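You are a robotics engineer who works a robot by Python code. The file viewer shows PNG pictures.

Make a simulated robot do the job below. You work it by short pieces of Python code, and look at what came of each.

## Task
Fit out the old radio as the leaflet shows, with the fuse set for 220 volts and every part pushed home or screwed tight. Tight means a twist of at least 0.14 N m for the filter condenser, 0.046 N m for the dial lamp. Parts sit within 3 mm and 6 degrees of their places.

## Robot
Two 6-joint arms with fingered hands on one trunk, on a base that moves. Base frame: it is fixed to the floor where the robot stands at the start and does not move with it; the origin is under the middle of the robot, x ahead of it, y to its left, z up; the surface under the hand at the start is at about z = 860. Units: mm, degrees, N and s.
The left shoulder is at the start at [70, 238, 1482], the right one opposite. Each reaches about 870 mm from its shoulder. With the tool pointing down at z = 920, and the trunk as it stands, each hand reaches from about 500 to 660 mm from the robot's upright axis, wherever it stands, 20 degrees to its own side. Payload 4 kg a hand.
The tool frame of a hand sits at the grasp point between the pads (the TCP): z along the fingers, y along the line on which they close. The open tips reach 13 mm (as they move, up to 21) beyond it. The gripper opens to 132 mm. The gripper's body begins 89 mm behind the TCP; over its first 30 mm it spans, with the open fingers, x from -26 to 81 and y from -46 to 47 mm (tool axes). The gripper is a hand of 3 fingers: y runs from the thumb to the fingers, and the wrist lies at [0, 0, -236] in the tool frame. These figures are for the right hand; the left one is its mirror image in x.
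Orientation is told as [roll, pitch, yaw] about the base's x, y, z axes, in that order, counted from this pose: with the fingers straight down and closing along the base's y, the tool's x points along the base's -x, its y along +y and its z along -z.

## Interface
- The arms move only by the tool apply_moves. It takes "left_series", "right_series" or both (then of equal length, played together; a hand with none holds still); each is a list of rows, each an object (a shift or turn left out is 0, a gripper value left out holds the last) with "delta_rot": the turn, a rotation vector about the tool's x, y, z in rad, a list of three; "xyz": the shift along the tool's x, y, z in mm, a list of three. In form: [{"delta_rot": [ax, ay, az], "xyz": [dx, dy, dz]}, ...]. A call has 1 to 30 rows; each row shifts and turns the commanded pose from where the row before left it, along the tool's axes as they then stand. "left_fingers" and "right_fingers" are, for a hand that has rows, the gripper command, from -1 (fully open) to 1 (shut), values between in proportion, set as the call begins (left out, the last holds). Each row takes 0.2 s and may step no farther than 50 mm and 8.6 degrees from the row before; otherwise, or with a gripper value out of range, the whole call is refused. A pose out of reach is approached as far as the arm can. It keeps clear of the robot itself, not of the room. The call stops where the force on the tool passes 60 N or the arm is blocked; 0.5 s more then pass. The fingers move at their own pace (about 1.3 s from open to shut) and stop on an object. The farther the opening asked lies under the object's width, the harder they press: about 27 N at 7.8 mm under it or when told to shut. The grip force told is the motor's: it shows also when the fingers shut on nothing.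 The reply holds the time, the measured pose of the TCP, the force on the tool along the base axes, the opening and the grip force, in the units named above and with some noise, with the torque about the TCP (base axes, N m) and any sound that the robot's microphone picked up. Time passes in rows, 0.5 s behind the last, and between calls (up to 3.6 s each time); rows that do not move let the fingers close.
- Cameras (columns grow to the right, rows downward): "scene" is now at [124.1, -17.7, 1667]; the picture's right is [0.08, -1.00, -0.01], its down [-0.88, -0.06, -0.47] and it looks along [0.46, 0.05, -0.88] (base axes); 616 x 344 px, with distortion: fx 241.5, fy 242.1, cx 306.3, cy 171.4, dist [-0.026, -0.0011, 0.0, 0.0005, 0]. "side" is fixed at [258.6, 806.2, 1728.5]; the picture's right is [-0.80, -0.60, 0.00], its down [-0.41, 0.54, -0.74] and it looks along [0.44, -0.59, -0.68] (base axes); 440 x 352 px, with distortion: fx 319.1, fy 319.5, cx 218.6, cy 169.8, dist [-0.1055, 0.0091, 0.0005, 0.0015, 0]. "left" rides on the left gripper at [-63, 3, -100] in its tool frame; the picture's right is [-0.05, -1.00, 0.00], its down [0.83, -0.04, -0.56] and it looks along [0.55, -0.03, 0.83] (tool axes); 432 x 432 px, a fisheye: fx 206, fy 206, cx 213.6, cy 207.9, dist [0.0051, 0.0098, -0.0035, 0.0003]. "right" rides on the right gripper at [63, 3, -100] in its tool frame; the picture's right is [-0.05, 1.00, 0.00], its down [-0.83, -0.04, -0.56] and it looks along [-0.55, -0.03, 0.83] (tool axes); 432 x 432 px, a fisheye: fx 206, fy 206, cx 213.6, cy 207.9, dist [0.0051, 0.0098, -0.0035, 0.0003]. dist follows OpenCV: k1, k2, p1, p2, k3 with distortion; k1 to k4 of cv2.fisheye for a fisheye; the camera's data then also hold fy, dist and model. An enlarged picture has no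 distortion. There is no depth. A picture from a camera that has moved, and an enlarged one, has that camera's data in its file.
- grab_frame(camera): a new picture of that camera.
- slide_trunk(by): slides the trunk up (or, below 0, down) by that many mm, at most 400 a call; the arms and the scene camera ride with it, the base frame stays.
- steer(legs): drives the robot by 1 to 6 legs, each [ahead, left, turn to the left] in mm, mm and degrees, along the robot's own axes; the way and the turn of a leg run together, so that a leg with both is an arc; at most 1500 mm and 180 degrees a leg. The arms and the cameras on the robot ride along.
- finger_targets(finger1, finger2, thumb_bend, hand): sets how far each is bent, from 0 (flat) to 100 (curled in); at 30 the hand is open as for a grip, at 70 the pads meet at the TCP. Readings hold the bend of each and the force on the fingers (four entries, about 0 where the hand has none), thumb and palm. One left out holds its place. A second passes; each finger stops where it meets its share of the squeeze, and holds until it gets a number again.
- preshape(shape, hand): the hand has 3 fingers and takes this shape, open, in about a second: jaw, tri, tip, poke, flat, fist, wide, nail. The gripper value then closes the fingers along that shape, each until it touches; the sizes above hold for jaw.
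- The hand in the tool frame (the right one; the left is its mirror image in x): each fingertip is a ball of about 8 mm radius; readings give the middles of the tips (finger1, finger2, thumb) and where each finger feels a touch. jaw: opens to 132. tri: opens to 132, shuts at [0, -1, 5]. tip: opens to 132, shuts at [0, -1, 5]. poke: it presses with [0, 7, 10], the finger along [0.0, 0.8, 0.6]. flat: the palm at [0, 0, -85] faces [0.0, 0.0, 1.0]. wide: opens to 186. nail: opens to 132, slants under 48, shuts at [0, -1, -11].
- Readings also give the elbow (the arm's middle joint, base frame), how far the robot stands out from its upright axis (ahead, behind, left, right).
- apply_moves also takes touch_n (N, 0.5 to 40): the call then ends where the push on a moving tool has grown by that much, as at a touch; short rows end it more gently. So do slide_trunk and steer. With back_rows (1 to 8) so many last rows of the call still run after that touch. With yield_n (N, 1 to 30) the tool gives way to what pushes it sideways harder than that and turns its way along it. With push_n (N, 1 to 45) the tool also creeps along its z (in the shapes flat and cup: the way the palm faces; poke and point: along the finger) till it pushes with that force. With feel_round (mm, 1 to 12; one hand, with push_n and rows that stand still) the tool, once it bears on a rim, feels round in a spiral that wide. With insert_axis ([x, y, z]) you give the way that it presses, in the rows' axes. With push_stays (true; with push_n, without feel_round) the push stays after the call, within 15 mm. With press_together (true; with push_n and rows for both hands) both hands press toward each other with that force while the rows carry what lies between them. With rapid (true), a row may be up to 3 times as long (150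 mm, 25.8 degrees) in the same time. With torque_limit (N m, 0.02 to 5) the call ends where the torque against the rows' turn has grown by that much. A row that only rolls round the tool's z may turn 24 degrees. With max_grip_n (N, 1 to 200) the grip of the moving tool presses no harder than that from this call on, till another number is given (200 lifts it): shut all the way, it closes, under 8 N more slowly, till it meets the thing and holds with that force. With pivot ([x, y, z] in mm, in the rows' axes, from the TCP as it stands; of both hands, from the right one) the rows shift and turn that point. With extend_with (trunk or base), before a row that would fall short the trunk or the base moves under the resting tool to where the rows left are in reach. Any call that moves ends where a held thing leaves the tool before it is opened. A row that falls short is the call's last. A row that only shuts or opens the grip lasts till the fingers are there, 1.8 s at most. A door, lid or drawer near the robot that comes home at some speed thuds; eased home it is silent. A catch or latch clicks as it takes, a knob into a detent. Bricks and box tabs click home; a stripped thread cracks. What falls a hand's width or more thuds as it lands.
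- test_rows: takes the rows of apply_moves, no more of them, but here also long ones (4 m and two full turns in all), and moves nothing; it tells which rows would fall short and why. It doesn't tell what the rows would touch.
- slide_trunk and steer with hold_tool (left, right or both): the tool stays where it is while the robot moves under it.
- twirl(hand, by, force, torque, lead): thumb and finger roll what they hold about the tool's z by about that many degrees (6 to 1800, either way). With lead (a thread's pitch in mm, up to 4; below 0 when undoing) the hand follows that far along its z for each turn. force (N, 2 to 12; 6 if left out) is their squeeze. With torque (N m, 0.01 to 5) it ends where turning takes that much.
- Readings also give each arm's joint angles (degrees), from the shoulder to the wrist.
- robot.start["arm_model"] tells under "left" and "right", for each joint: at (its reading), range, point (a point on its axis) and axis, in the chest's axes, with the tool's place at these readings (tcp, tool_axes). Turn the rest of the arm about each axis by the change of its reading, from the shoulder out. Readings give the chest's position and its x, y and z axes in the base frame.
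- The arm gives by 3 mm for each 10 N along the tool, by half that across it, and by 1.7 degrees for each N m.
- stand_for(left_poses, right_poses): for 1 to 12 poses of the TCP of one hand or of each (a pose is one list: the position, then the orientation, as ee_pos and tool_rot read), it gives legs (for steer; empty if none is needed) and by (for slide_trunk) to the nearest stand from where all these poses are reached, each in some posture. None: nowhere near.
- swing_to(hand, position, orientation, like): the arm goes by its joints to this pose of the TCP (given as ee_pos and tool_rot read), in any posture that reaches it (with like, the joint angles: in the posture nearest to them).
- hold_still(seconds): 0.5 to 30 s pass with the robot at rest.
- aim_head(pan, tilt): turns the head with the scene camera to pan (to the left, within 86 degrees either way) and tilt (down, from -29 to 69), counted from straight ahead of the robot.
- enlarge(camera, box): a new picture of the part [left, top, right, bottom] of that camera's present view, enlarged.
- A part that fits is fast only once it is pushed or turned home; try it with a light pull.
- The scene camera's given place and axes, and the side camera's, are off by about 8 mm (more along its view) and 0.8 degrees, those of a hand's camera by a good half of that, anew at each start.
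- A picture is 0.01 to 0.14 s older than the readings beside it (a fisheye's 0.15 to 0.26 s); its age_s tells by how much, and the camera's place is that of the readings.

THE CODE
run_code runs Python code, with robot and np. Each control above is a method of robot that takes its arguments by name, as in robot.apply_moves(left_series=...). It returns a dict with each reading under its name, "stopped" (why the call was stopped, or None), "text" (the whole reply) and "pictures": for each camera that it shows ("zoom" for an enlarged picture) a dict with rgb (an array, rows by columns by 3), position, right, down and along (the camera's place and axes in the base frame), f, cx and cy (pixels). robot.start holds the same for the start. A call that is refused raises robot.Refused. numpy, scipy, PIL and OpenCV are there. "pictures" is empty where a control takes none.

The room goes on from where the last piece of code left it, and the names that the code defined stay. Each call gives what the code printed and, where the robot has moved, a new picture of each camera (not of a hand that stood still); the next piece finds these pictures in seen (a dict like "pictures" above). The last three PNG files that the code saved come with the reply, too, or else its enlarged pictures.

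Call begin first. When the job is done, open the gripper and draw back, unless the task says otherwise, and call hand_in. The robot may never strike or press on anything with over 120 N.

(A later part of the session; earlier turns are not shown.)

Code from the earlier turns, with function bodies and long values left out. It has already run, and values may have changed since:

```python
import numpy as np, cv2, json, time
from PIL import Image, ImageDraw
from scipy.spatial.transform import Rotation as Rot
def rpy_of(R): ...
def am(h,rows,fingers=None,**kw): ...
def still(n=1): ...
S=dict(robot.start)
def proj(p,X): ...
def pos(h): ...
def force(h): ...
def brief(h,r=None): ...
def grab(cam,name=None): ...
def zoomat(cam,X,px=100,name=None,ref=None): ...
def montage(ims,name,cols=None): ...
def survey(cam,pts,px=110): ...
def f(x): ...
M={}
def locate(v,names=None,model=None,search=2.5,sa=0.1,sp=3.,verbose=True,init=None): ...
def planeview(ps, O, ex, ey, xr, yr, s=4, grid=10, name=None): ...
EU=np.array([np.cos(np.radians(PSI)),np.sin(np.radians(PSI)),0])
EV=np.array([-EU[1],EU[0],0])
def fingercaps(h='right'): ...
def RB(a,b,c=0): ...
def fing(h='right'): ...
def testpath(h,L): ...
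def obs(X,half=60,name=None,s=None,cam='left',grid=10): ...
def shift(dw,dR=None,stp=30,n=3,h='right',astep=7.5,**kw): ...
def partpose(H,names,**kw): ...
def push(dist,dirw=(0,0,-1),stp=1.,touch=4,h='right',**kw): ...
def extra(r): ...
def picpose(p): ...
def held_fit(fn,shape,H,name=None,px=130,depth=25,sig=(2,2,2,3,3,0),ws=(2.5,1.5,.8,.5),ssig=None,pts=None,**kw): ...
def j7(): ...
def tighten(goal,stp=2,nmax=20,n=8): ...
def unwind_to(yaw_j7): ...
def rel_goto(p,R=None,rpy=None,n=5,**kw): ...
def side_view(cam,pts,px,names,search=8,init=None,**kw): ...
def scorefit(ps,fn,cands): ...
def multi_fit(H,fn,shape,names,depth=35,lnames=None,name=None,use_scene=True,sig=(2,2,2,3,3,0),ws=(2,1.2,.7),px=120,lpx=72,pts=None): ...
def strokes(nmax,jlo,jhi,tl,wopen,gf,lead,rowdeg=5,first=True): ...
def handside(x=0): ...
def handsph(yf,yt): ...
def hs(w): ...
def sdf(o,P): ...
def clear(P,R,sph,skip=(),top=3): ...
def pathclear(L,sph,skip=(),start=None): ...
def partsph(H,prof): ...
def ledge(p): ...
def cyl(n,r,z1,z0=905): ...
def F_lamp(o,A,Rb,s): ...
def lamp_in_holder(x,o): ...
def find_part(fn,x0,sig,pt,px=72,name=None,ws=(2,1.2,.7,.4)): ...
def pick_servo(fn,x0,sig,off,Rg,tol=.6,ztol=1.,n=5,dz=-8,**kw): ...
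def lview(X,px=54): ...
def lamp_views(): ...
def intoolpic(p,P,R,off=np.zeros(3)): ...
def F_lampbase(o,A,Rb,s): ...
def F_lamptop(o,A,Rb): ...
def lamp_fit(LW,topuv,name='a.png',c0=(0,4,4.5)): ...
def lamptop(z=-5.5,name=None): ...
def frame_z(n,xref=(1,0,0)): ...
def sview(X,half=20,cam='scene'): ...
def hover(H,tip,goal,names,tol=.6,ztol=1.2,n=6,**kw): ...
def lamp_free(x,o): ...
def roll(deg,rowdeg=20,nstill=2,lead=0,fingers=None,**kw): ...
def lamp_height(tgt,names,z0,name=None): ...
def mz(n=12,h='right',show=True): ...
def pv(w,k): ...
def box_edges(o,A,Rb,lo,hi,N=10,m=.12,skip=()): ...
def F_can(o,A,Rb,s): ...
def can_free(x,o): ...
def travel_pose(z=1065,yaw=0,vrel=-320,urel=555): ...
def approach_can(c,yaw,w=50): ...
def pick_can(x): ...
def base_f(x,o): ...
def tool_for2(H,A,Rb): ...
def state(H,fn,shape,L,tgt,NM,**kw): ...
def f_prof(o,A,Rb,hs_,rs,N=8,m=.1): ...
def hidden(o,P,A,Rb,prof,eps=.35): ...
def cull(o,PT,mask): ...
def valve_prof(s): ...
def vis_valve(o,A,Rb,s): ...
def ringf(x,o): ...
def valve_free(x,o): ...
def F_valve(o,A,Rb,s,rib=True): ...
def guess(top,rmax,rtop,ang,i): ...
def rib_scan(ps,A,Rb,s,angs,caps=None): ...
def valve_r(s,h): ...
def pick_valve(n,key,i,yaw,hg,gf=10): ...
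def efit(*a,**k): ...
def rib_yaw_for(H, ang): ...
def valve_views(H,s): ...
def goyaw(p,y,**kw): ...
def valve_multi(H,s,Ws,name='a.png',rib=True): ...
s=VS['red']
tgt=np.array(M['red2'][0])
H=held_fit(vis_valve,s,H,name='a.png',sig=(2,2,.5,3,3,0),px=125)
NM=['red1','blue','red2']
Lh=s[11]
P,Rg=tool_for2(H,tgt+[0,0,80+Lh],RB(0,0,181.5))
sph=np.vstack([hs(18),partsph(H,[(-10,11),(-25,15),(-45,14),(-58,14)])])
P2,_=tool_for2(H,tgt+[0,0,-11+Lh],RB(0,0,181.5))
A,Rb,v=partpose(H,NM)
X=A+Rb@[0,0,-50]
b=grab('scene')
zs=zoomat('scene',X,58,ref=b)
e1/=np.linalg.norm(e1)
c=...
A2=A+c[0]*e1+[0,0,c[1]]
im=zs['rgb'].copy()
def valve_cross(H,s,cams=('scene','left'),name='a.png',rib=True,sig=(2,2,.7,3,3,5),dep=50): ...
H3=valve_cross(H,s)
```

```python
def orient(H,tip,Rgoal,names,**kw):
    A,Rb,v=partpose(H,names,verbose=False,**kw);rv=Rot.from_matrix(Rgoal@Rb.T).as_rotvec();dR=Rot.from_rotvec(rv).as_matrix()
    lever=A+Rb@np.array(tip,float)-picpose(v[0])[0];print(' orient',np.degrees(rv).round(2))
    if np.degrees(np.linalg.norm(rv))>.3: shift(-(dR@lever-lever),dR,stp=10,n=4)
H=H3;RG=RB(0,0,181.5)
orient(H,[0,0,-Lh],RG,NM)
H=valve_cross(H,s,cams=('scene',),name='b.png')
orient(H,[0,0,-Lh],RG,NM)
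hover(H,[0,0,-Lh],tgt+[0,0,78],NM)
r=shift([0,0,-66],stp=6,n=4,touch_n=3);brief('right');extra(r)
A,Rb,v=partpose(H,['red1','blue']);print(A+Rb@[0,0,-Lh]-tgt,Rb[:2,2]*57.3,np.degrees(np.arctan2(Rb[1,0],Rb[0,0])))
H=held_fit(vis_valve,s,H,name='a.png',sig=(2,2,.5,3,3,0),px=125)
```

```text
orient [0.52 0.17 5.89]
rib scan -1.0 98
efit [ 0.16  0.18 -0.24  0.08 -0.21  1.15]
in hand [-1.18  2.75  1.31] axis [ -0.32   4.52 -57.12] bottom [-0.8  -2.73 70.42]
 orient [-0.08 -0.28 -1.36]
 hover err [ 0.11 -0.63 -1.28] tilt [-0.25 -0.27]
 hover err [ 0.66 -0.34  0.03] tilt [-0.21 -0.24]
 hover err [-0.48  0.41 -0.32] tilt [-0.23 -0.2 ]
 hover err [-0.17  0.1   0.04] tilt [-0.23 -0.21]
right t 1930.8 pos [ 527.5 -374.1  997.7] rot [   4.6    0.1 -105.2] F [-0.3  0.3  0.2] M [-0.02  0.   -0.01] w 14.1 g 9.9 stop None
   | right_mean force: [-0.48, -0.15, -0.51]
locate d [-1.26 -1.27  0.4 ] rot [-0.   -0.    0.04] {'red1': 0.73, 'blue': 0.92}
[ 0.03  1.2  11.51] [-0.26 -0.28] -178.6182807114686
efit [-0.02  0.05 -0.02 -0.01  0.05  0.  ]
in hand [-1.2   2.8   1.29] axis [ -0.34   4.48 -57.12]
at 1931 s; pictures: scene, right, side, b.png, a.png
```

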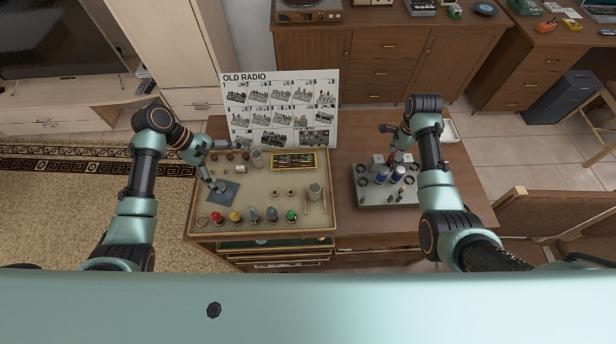

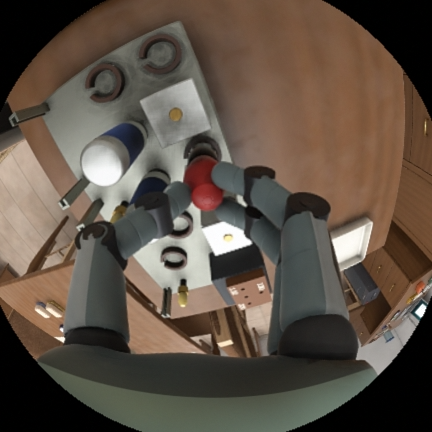

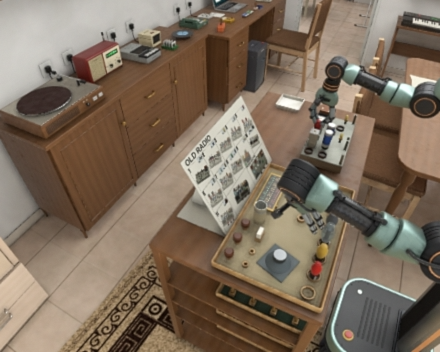

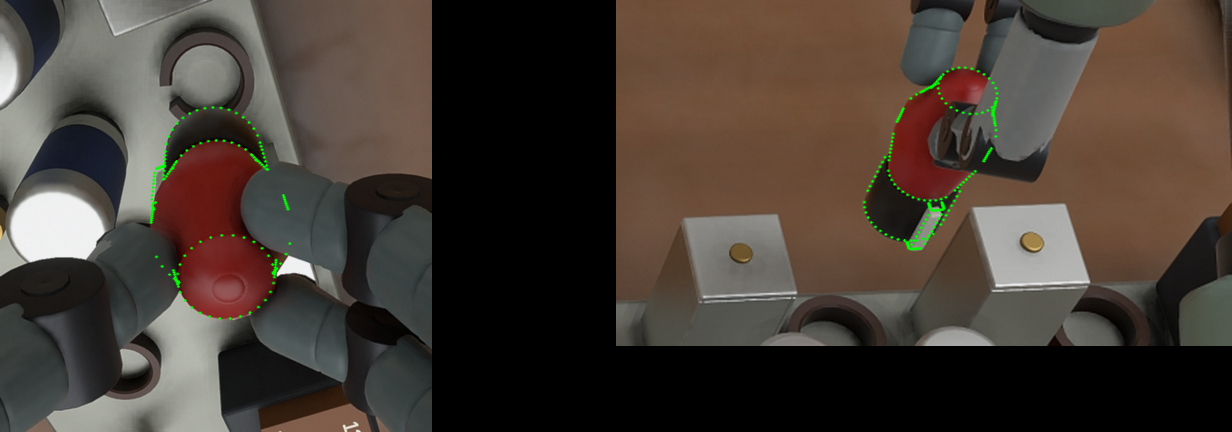

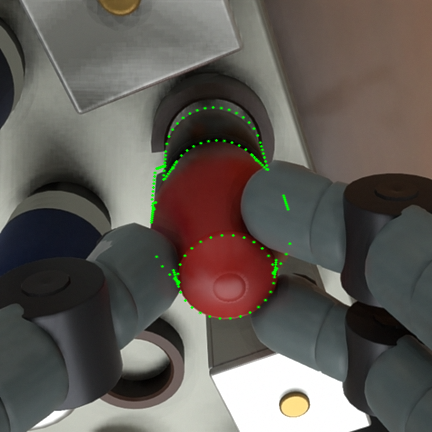

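```python
NM=['red1','blue']
hover(H,[0,0,-Lh],tgt+[0,0,3.5],NM,tol=.5)
v=survey('right',[tgt],60);Image.fromarray(v[1]['rgb']).save('b.png')
z0=pos('right')[2]
r=push(16,stp=.8,touch=3)
print('down',z0-pos('right')[2]);fing()
H=state(H,vis_valve,s,Lh,tgt,NM,sig=(2,2,1,3,3,0),px=125,name='a.png')
```

```text
hover err [-0.14 -1.19 -8.05] tilt [-0.3 -0.3]
 hover err [ 0.09  0.06 -1.73] tilt [-0.31 -0.28]
 hover err [-0.19  0.6  -0.84] tilt [-0.31 -0.24]
 hover err [-0.44  0.18  0.2 ] tilt [-0.29 -0.31]
right t 1938.0 pos [ 528.  -375.8  983.7] rot [   4.6    0.1 -105.2] F [-0.2  0.4 -0.9] M [-0.02  0.01  0.02] w 14.5 g 9.9 stop stopped in row 10 (right hand): the force on the tool changed by as much as was asked; the commanded pose now lies on the row's line, as far along as the tool got
   | stopped in row 10 (right hand): the force on the tool changed by as much as was asked; the commanded pose now lies on the row's line, as far along as the tool got
down 6.399999999999977
tip w 14.5 bend [67.0, 67.0, 65.0] tips [[12.9, 13.0, 4.9], [-12.5, 13.6, 4.0], [-0.4, -15.7, 4.6]] ff [3.7, 4.7, 0.0, 0.0, 8.0, 0.0] g 9.9
in hand [-0.81  2.77  0.48] axis [ -0.52   4.52 -57.12]
 bottom [-0.05  0.11 -1.34] tilt [-0.31 -0.56] yaw -178.6
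at 1938 s; pictures: scene, right, side, b.png, a.png
```

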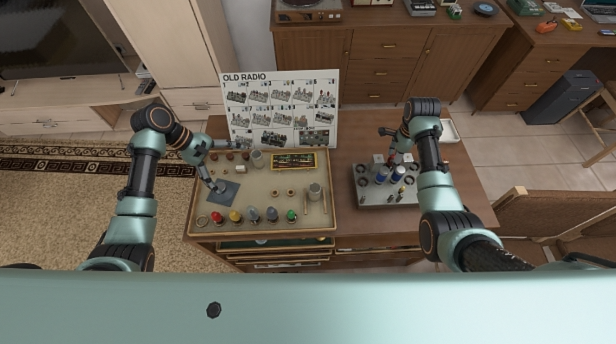

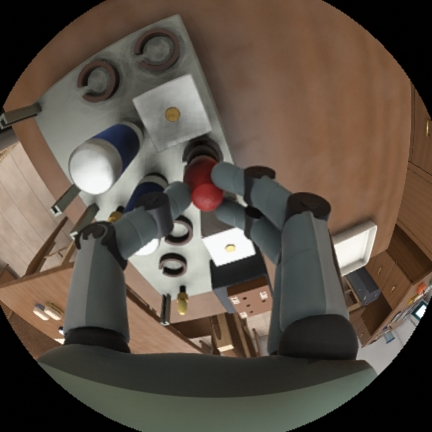

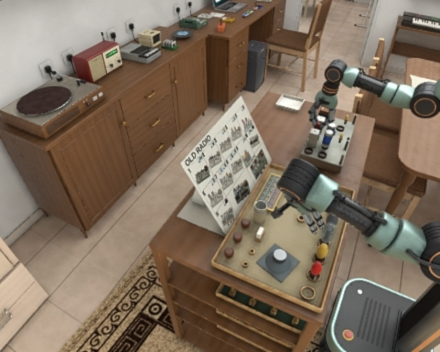

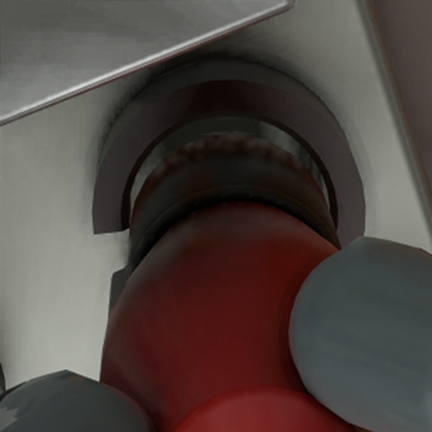

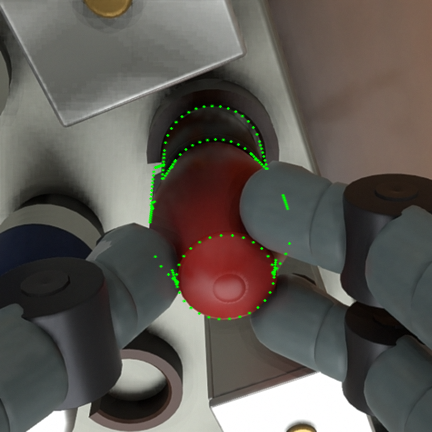

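```python
b=grab('scene');z1=zoomat('scene',tgt+[-10,0,10],40,ref=b)
z2=lview(tgt+[0,0,25],45)
z3=zoomat('right',tgt+[-14,0,4],45)
montage([z1['rgb'],z2['rgb'],z3['rgb']],'a.png',3)
```

```text
at 1938 s; pictures: a.png
```

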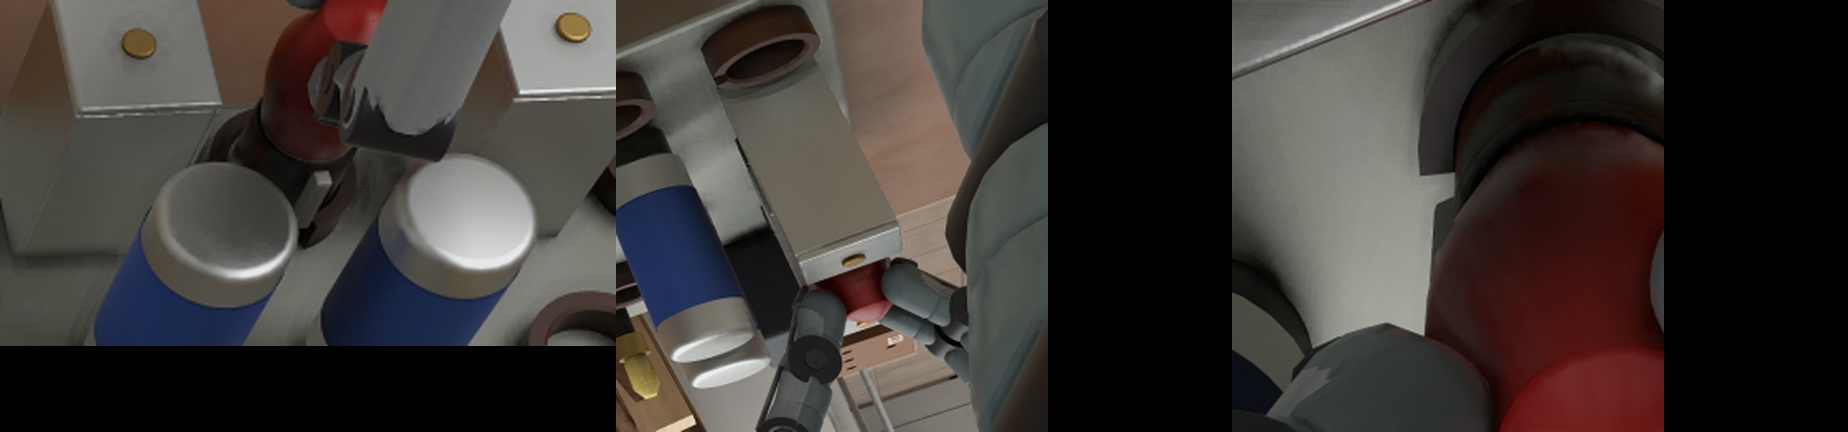

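```python
v=survey('right',[M[n][0] for n in NM]+[tgt+[-14,0,2]],90);v.append(zoomat('right',tgt+[-14,0,2],40,ref=v[0]));locate(v,NM)
im1=planeview([v[-1]],[tgt[0],tgt[1],916],-EV,EU,[-15,15],[-25,5],s=20,grid=2)
b=grab('scene');vs=survey('scene',[tgt+[-10,0,10],M['red1'][0],M['blue'][0],M['green'][0]],50);locate(vs,['red1','blue','green','black'],search=4,init=[.4,-1.4,1.5],sp=15,sa=.05)
im2=planeview([vs[1]],[tgt[0],tgt[1],916],-EV,EU,[-15,15],[-25,5],s=20,grid=2)
montage([im1,np.clip(im2*2.,0,255).astype(np.uint8)],'a.png',2)
```

```text
locate d [-1.1  -0.44  0.61] rot [-0.01  0.01  0.01] {'red1': 0.73, 'blue': 0.88}
locate d [ 0.   -1.02  1.54] rot [-0.1   0.01  0.15] {'red1': 0.88, 'blue': 0.9, 'black': 0.62}
at 1938 s; pictures: a.png
```

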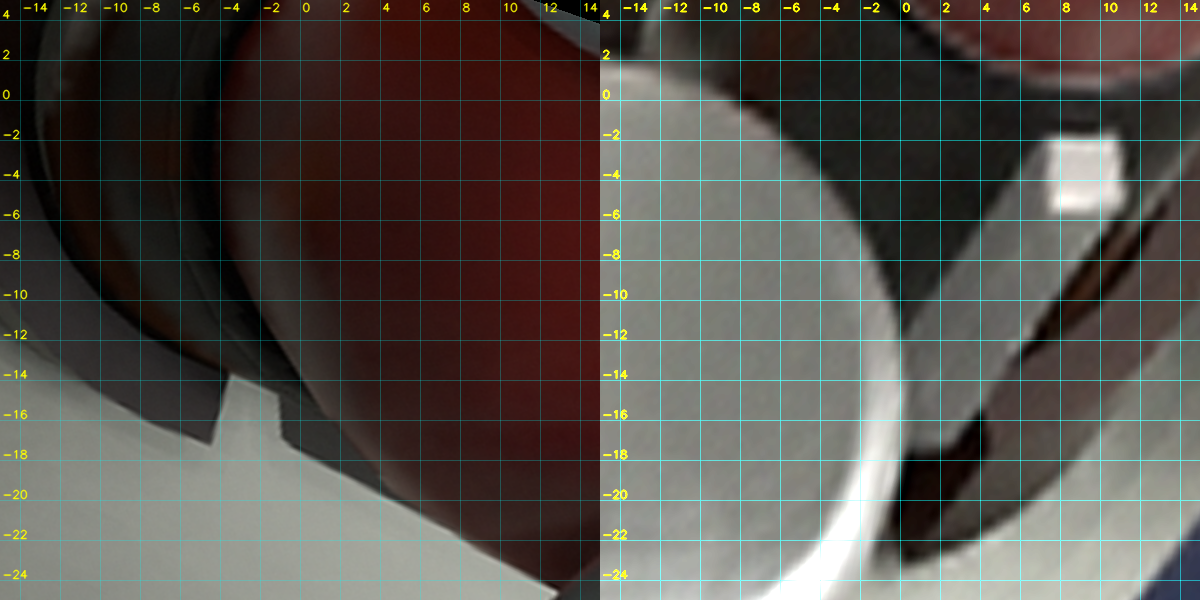

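```python
for k in range(3):
    z0=pos('right')[2]
    r=push(4,stp=.5,touch=4)
    print('down',round(z0-pos('right')[2],1),'meanF',mz(6,show=False) if 0 else S.get('right_mean force'));fing()
    H=state(H,vis_valve,s,Lh,tgt,NM,sig=(2,2,1.5,3,3,0),px=125,name='a.png')
    if abs(force('right')[2])>5: break
```

```text
right t 1940.1 pos [ 528.2 -376.1  983.7] rot [   4.6    0.1 -105.2] F [-0.5 -0.1  1.1] M [ 0.03  0.01 -0.01] w 14.6 g 9.9 stop stopped in row 8 (right hand): the force on the tool changed by as much as was asked; the commanded pose now lies on the row's line, as far along as the tool got
   | stopped in row 8 (right hand): the force on the tool changed by as much as was asked; the commanded pose now lies on the row's line, as far along as the tool got
down 0.0 meanF [-0.29, -0.15, -0.42]
tip w 14.6 bend [67.0, 67.0, 65.0] tips [[12.9, 13.0, 4.9], [-12.5, 13.6, 4.0], [-0.4, -15.7, 4.6]] ff [3.8, 4.8, 0.0, 0.0, 7.4, 0.0] g 9.9
in hand [-0.09  3.22 -0.57] axis [ -0.29   5.05 -57.08]
 bottom [ 0.06  0.31 -0.21] tilt [ 0.23 -0.47] yaw -178.6
right t 1942.2 pos [ 527.3 -377.2  984. ] rot [   4.6    0.1 -105.2] F [0.2 0.7 0. ] M [ 0.01 -0.04 -0.04] w 14.6 g 10.3 stop stopped in row 8 (right hand): the force on the tool changed by as much as was asked; the commanded pose now lies on the row's line, as far along as the tool got
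   | stopped in row 8 (right hand): the force on the tool changed by as much as was asked; the commanded pose now lies on the row's line, as far along as the tool got
down -0.3 meanF [-0.29, -0.15, -0.42]
tip w 14.6 bend [67.0, 67.0, 65.0] tips [[12.9, 13.0, 4.9], [-12.5, 13.6, 4.0], [-0.4, -15.7, 4.6]] ff [3.9, 5.3, 0.2, 0.1, 7.0, 0.0] g 10.3
in hand [-0.16  3.34 -0.61] axis [ -0.39   4.77 -57.1 ]
 bottom [-0.33  0.4  -0.08] tilt [-0.01 -0.45] yaw -178.6
right t 1944.0 pos [ 528.8 -376.1  983. ] rot [   4.6    0.1 -105.2] F [-0.3 -0.4  0.3] M [-0.02 -0.01 -0.02] w 14.6 g 9.5 stop stopped in row 6 (right hand): the force on the tool changed by as much as was asked; the commanded pose now lies on the row's line, as far along as the tool got
   | stopped in row 6 (right hand): the force on the tool changed by as much as was asked; the commanded pose now lies on the row's line, as far along as the tool got
down 1.0 meanF [-0.29, -0.15, -0.42]
tip w 14.6 bend [67.0, 67.0, 65.0] tips [[12.9, 13.0, 4.9], [-11.9, 12.9, 5.7], [-0.8, -16.7, 3.5]] ff [3.6, 5.2, 0.1, 0.0, 7.2, 0.0] g 9.5
in hand [-0.09  3.19 -0.59] axis [ -0.37   4.87 -57.09]
 bottom [-0.    0.29 -0.38] tilt [ 0.13 -0.48] yaw -178.6
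at 1944 s; pictures: scene, side, a.png
```

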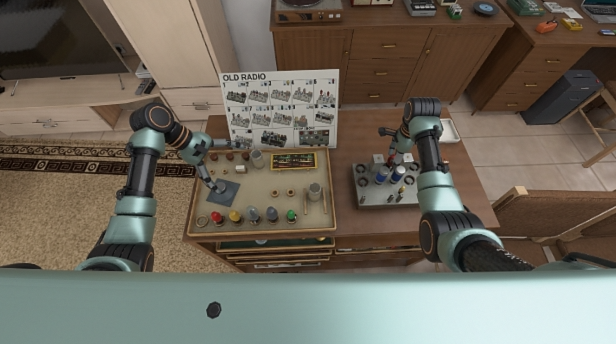

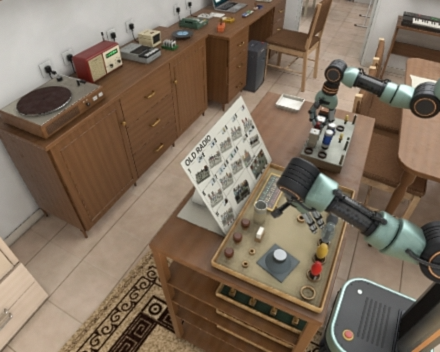

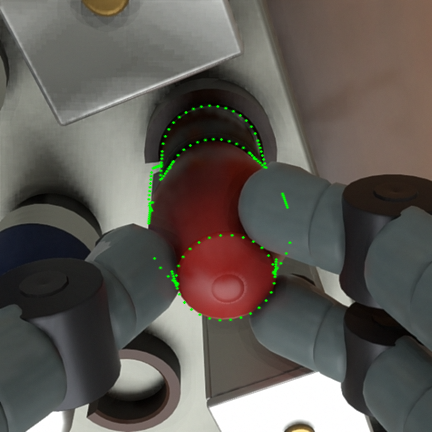

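```python
def sockview(tgt,NM,name='a.png',gain=2.2):
    v=survey('right',[M[n][0] for n in NM],90);v.append(zoomat('right',tgt,62,ref=v[0]));locate(v,NM)
    im1=planeview([v[-1]],[tgt[0],tgt[1],916],-EV,EU,[-22,22],[-22,22],s=18,grid=0)
    im1=np.clip((im1/255.)**.6*255*1.3,0,255).astype(np.uint8);im2=im1.copy()
    for r_ in(13,14,18): cv2.circle(im2,(22*18,22*18),int(r_*18),(0,255,0),1,cv2.LINE_AA)
    montage([im1,im2],name,2);return v
v=sockview(tgt,NM)
```

```text
locate d [-2.07 -0.04  0.66] rot [ 0.   -0.01  0.04] {'red1': 0.67, 'blue': 0.88}
at 1944 s; pictures: a.png
```

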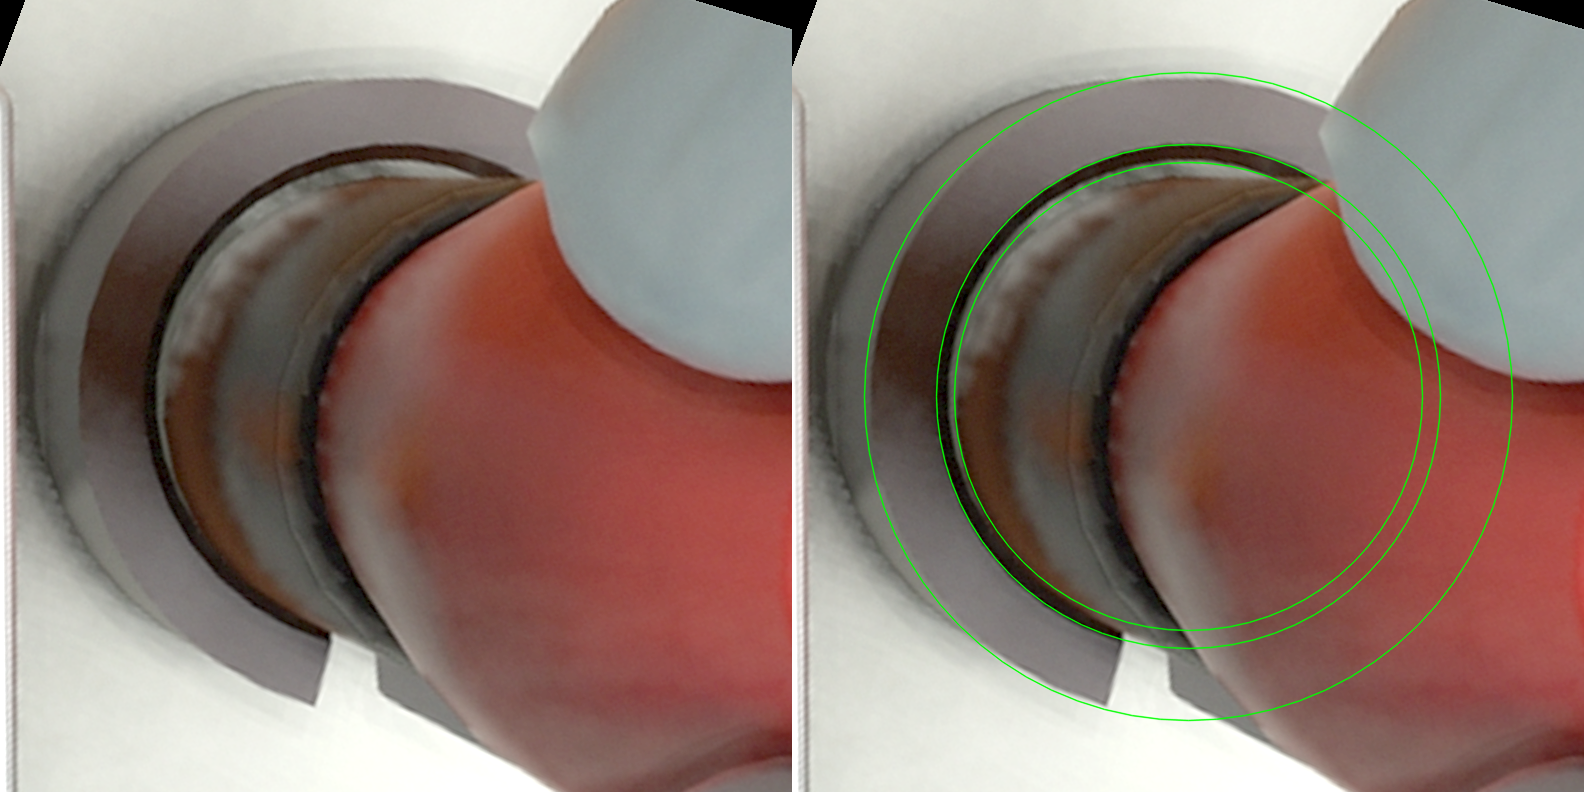

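```python
shift([0,0,2.5],stp=1,n=4)
hover(H,[0,0,-Lh],tgt+[.9,.4,1.2],NM,tol=.3,ztol=.8,n=8)
v=sockview(tgt,NM,'b.png')
z0=pos('right')[2]
r=push(14,stp=.5,touch=4)
print('down',z0-pos('right')[2]);fing()
H=state(H,vis_valve,s,Lh,tgt,NM,sig=(2,2,1,3,3,0),px=125)
v=sockview(tgt,NM,'a.png')
```

```text
hover err [ 0.95  0.1  -0.89] tilt [-0.01 -0.4 ]
 hover err [ 0.37 -0.33 -0.19] tilt [ 0.04 -0.42]
 hover err [ 0.42 -0.28 -0.17] tilt [ 0.04 -0.42]
 hover err [ 0.44 -0.29 -0.15] tilt [ 0.04 -0.42]
 hover err [ 0.16  0.31 -0.35] tilt [ 0.07 -0.42]
 hover err [ 0.22  0.24 -0.21] tilt [ 0.07 -0.42]
 hover err [-0.45  0.24  0.05] tilt [ 0.13 -0.38]
 hover err [-0.42  0.31  0.11] tilt [ 0.12 -0.38]
locate d [-0.68 -0.47  0.48] rot [ 0.   -0.01  0.04] {'red1': 0.73, 'blue': 0.9}
right t 1958.9 pos [ 528.8 -377.   982.7] rot [   4.5    0.1 -105.2] F [-0.6  1.  -0.8] M [0.01 0.01 0.04] w 13.5 g 9.9 stop stopped in row 11 (right hand): the force on the tool changed by as much as was asked; the commanded pose now lies on the row's line, as far along as the tool got
   | stopped in row 11 (right hand): the force on the tool changed by as much as was asked; the commanded pose now lies on the row's line, as far along as the tool got
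down 2.8999999999999773
tip w 13.5 bend [67.0, 67.0, 65.0] tips [[11.7, 11.9, 4.8], [-11.9, 12.3, 4.1], [-0.8, -16.7, 3.5]] ff [3.7, 4.2, 0.0, 0.1, 6.6, 0.0] g 9.9
in hand [-0.93  3.03  1.26] axis [ -0.2    5.94 -56.99]
 bottom [ 0.08 -0.42 -2.47] tilt [ 1.23 -0.48] yaw -178.5
locate d [-0.55 -0.42 -0.02] rot [ 0.   -0.    0.02] {'red1': 0.62, 'blue': 0.85}
at 1959 s; pictures: scene, side, b.png, a.png
```

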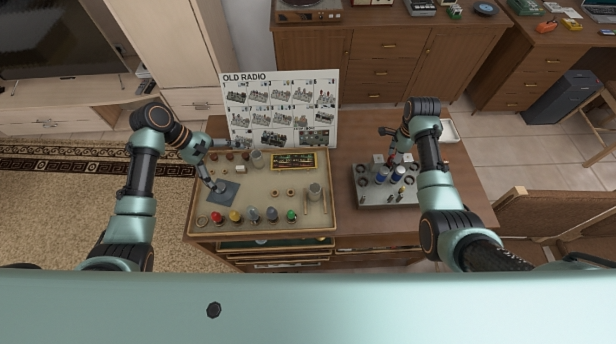

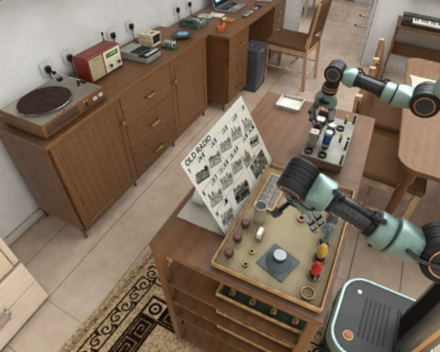

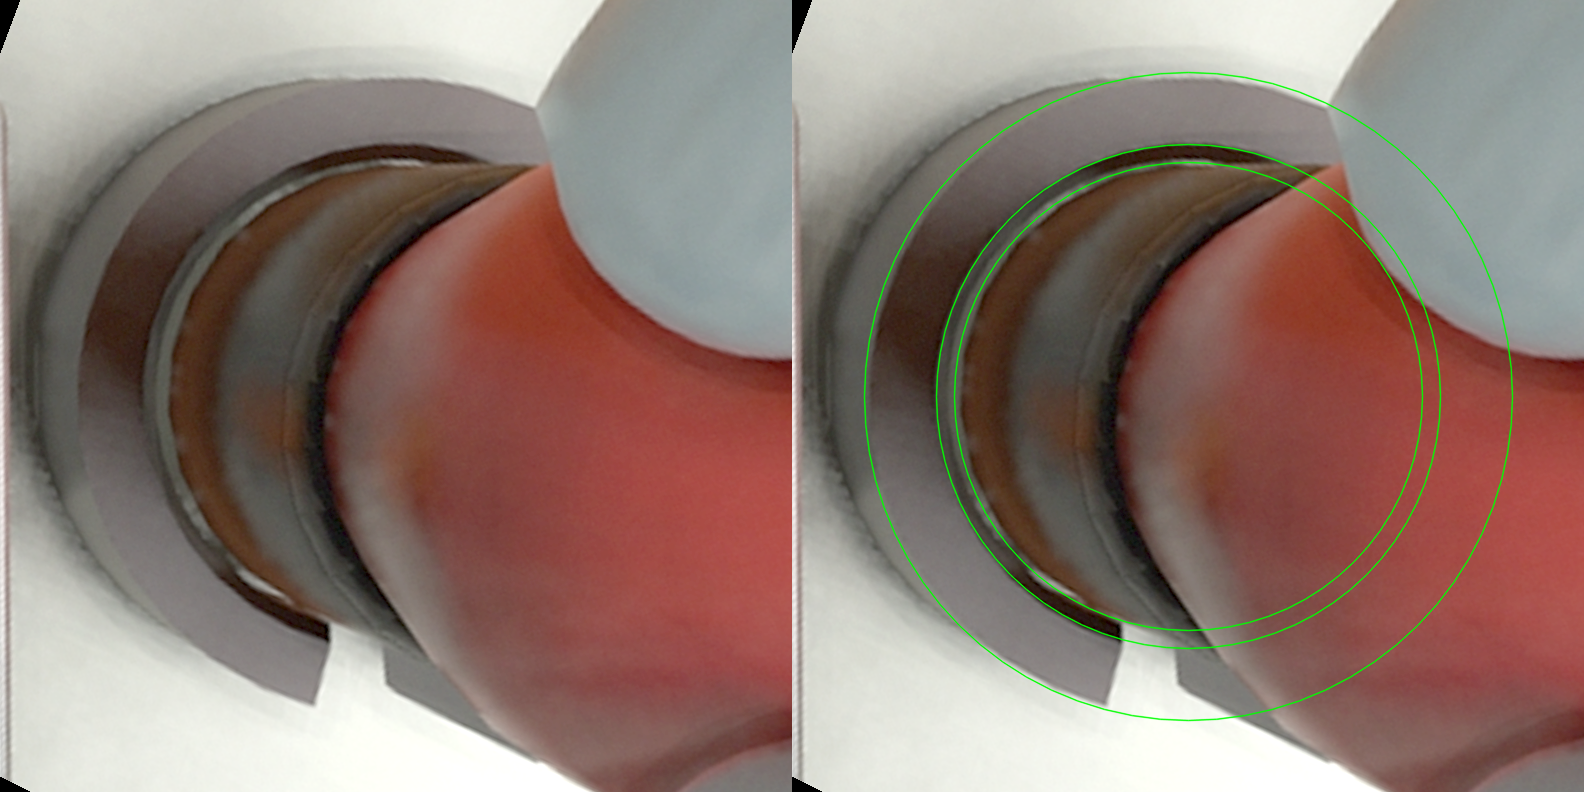

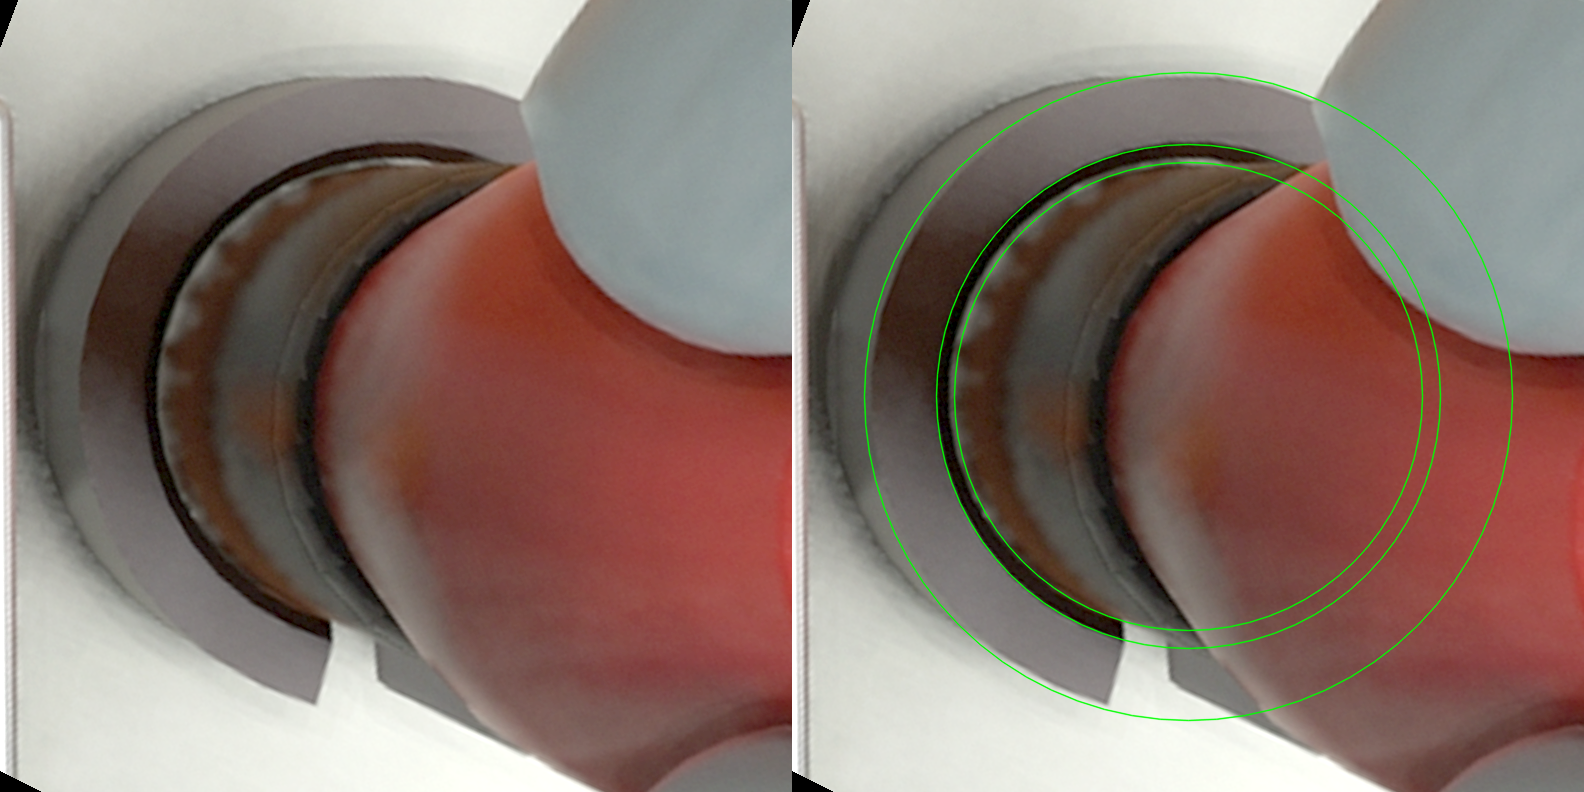

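```python
z0=pos('right')[2]
r=push(12,stp=.5,touch=8)
print('down',z0-pos('right')[2]);fing()
H=state(H,vis_valve,s,Lh,tgt,NM,sig=(2,2,2,3,3,0),px=125,name='b.png')
v=sockview(tgt,NM,'a.png')
```

```text
right t 1962.4 pos [ 529.5 -376.1  980.6] rot [   4.7    0.2 -105.3] F [-0.5  1.  -0.1] M [0.02 0.01 0.01] w 14.7 g 10.2 stop stopped in row 15 (right hand): the force on the tool changed by as much as was asked; the commanded pose now lies on the row's line, as far along as the tool got
   | stopped in row 15 (right hand): the force on the tool changed by as much as was asked; the commanded pose now lies on the row's line, as far along as the tool got
down 2.1000000000000227
tip w 14.7 bend [67.0, 67.0, 65.0] tips [[12.1, 14.1, 5.3], [-11.9, 12.3, 4.1], [-0.1, -15.3, 3.2]] ff [3.5, 4.5, 0.0, 0.0, 7.2, 0.0] g 10.2
in hand [-1.86  2.76  3.08] axis [  0.04   6.2  -56.96]
 bottom [ 0.07 -0.69 -6.82] tilt [ 1.43 -0.39] yaw -178.6
locate d [ 0.09 -0.05 -0.11] rot [-0.    0.    0.01] {'red1': 0.69, 'blue': 0.85}
at 1962 s; pictures: scene, side, b.png, a.png
```

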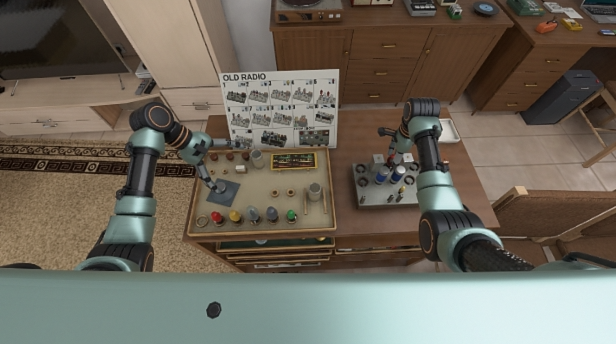

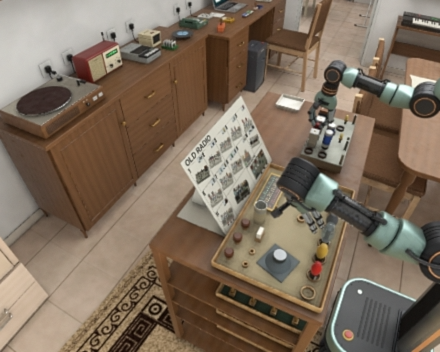

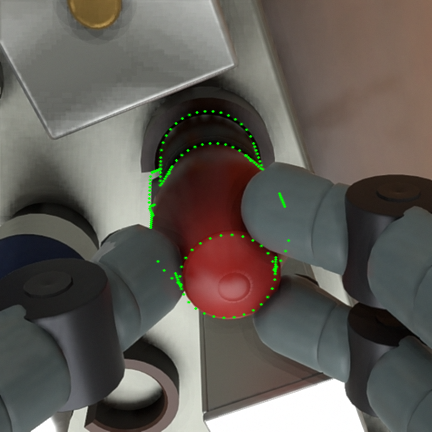

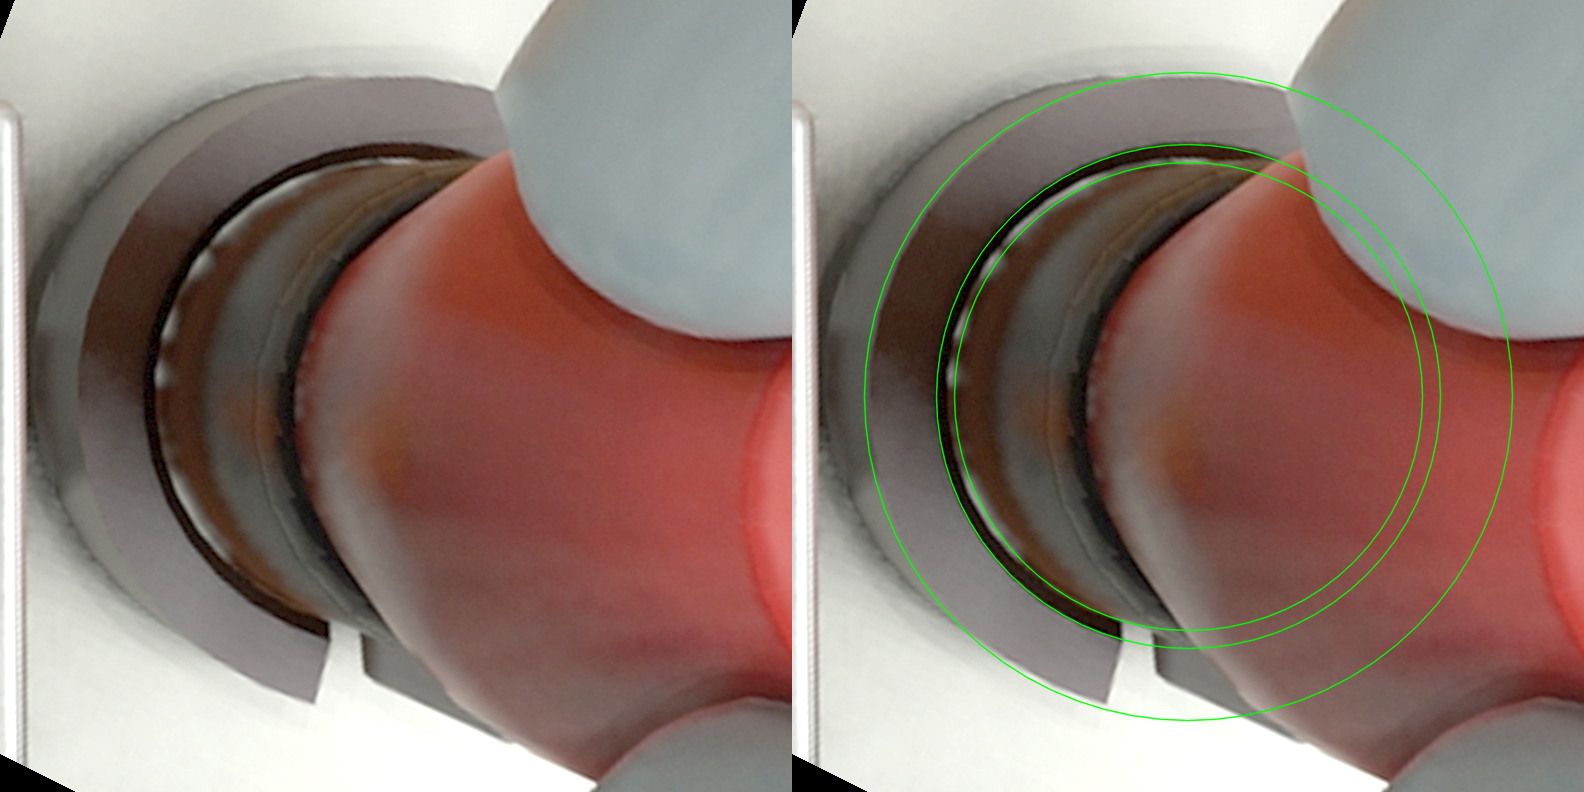

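```python
shift([-1.3,0.3,0],stp=1,n=4)
H=state(H,vis_valve,s,Lh,tgt,NM,sig=(2,2,.5,3,3,0),px=125)
z0=pos('right')[2]
r=push(13,stp=.5,touch=12)
print('down',z0-pos('right')[2]);fing()
H=state(H,vis_valve,s,Lh,tgt,NM,sig=(2,2,1,3,3,0),px=125,name='b.png')
v=sockview(tgt,NM,'a.png')
```

```text
in hand [-1.72  3.09  2.66] axis [ -0.43   5.61 -57.02]
 bottom [-0.59 -0.89 -6.37] tilt [ 0.62 -0.32] yaw -178.7
right t 1968.3 pos [ 529.4 -375.6  978.6] rot [   4.8   -0.2 -105.3] F [ 0.4 -1.4  3.9] M [-0.04  0.03 -0.02] w 14.8 g 10.0 stop stopped in row 21 (right hand): the force on the tool changed by as much as was asked; the commanded pose now lies on the row's line, as far along as the tool got
   | stopped in row 21 (right hand): the force on the tool changed by as much as was asked; the commanded pose now lies on the row's line, as far along as the tool got
down 2.3999999999999773
tip w 14.8 bend [68.0, 67.0, 65.0] tips [[12.4, 11.9, 5.0], [-11.4, 13.1, 3.9], [-0.3, -16.2, 3.8]] ff [3.5, 5.9, 0.0, 0.1, 8.3, 0.0] g 10.0
in hand [-1.71  3.05  2.65] axis [ -0.43   5.64 -57.02]
 bottom [ 0.41 -0.22 -7.85] tilt [ 0.73 -0.39] yaw -178.7
locate d [-1.33 -1.49  0.63] rot [-0.01  0.    0.02] {'red1': 0.67, 'blue': 0.9}
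at 1968 s; pictures: scene, side, b.png, a.png
```

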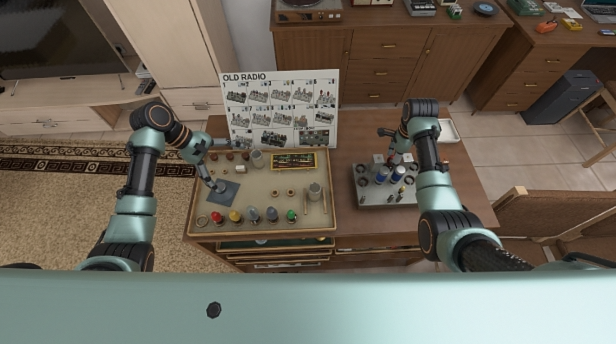

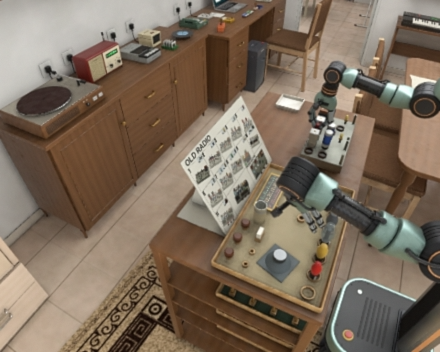

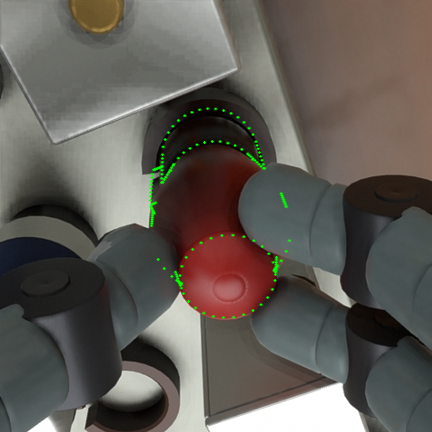

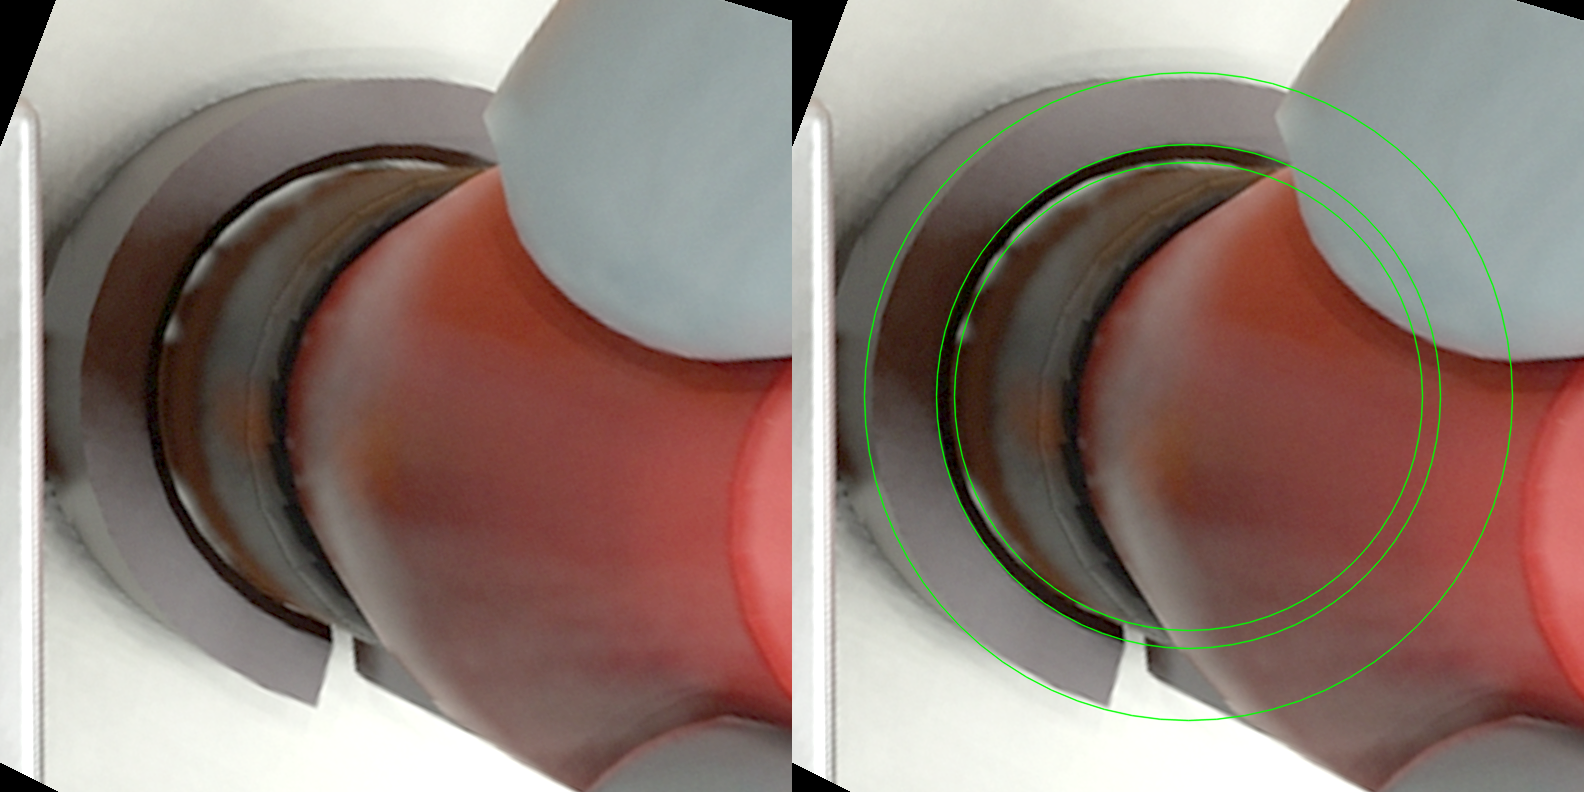

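```python
z0=pos('right')[2]
r=am('right',still(15),push_n=14);brief('right');extra(r)
print('down',z0-pos('right')[2]);fing()
H=state(H,vis_valve,s,Lh,tgt,NM,sig=(2,2,1,3,3,0),px=125,name='b.png')
v=sockview(tgt,NM,'a.png')
```

```text
right t 1971.5 pos [ 530.5 -375.4  976.9] rot [   5.3   -0.2 -105.2] F [ 1.6  0.1 14.8] M [-0.05 -0.06  0.01] w 15.2 g 10.2 stop None
   | right_mean force: [0.11, 0.32, 12.43]
down 1.7000000000000455
tip w 15.2 bend [67.0, 67.0, 65.0] tips [[12.3, 13.2, 5.8], [-11.7, 14.2, 3.9], [-0.4, -14.7, 2.9]] ff [5.9, 8.8, 0.1, 0.1, 11.8, 0.0] g 10.2
in hand [-1.66  3.3   1.7 ] axis [  0.81   6.94 -56.87]
 bottom [ 0.14 -1.21 -8.25] tilt [1.81 0.55] yaw -178.6
locate d [-0.76 -0.8   0.71] rot [-0.   -0.    0.01] {'red1': 0.67, 'blue': 0.88}
at 1972 s; pictures: scene, side, b.png, a.png
```

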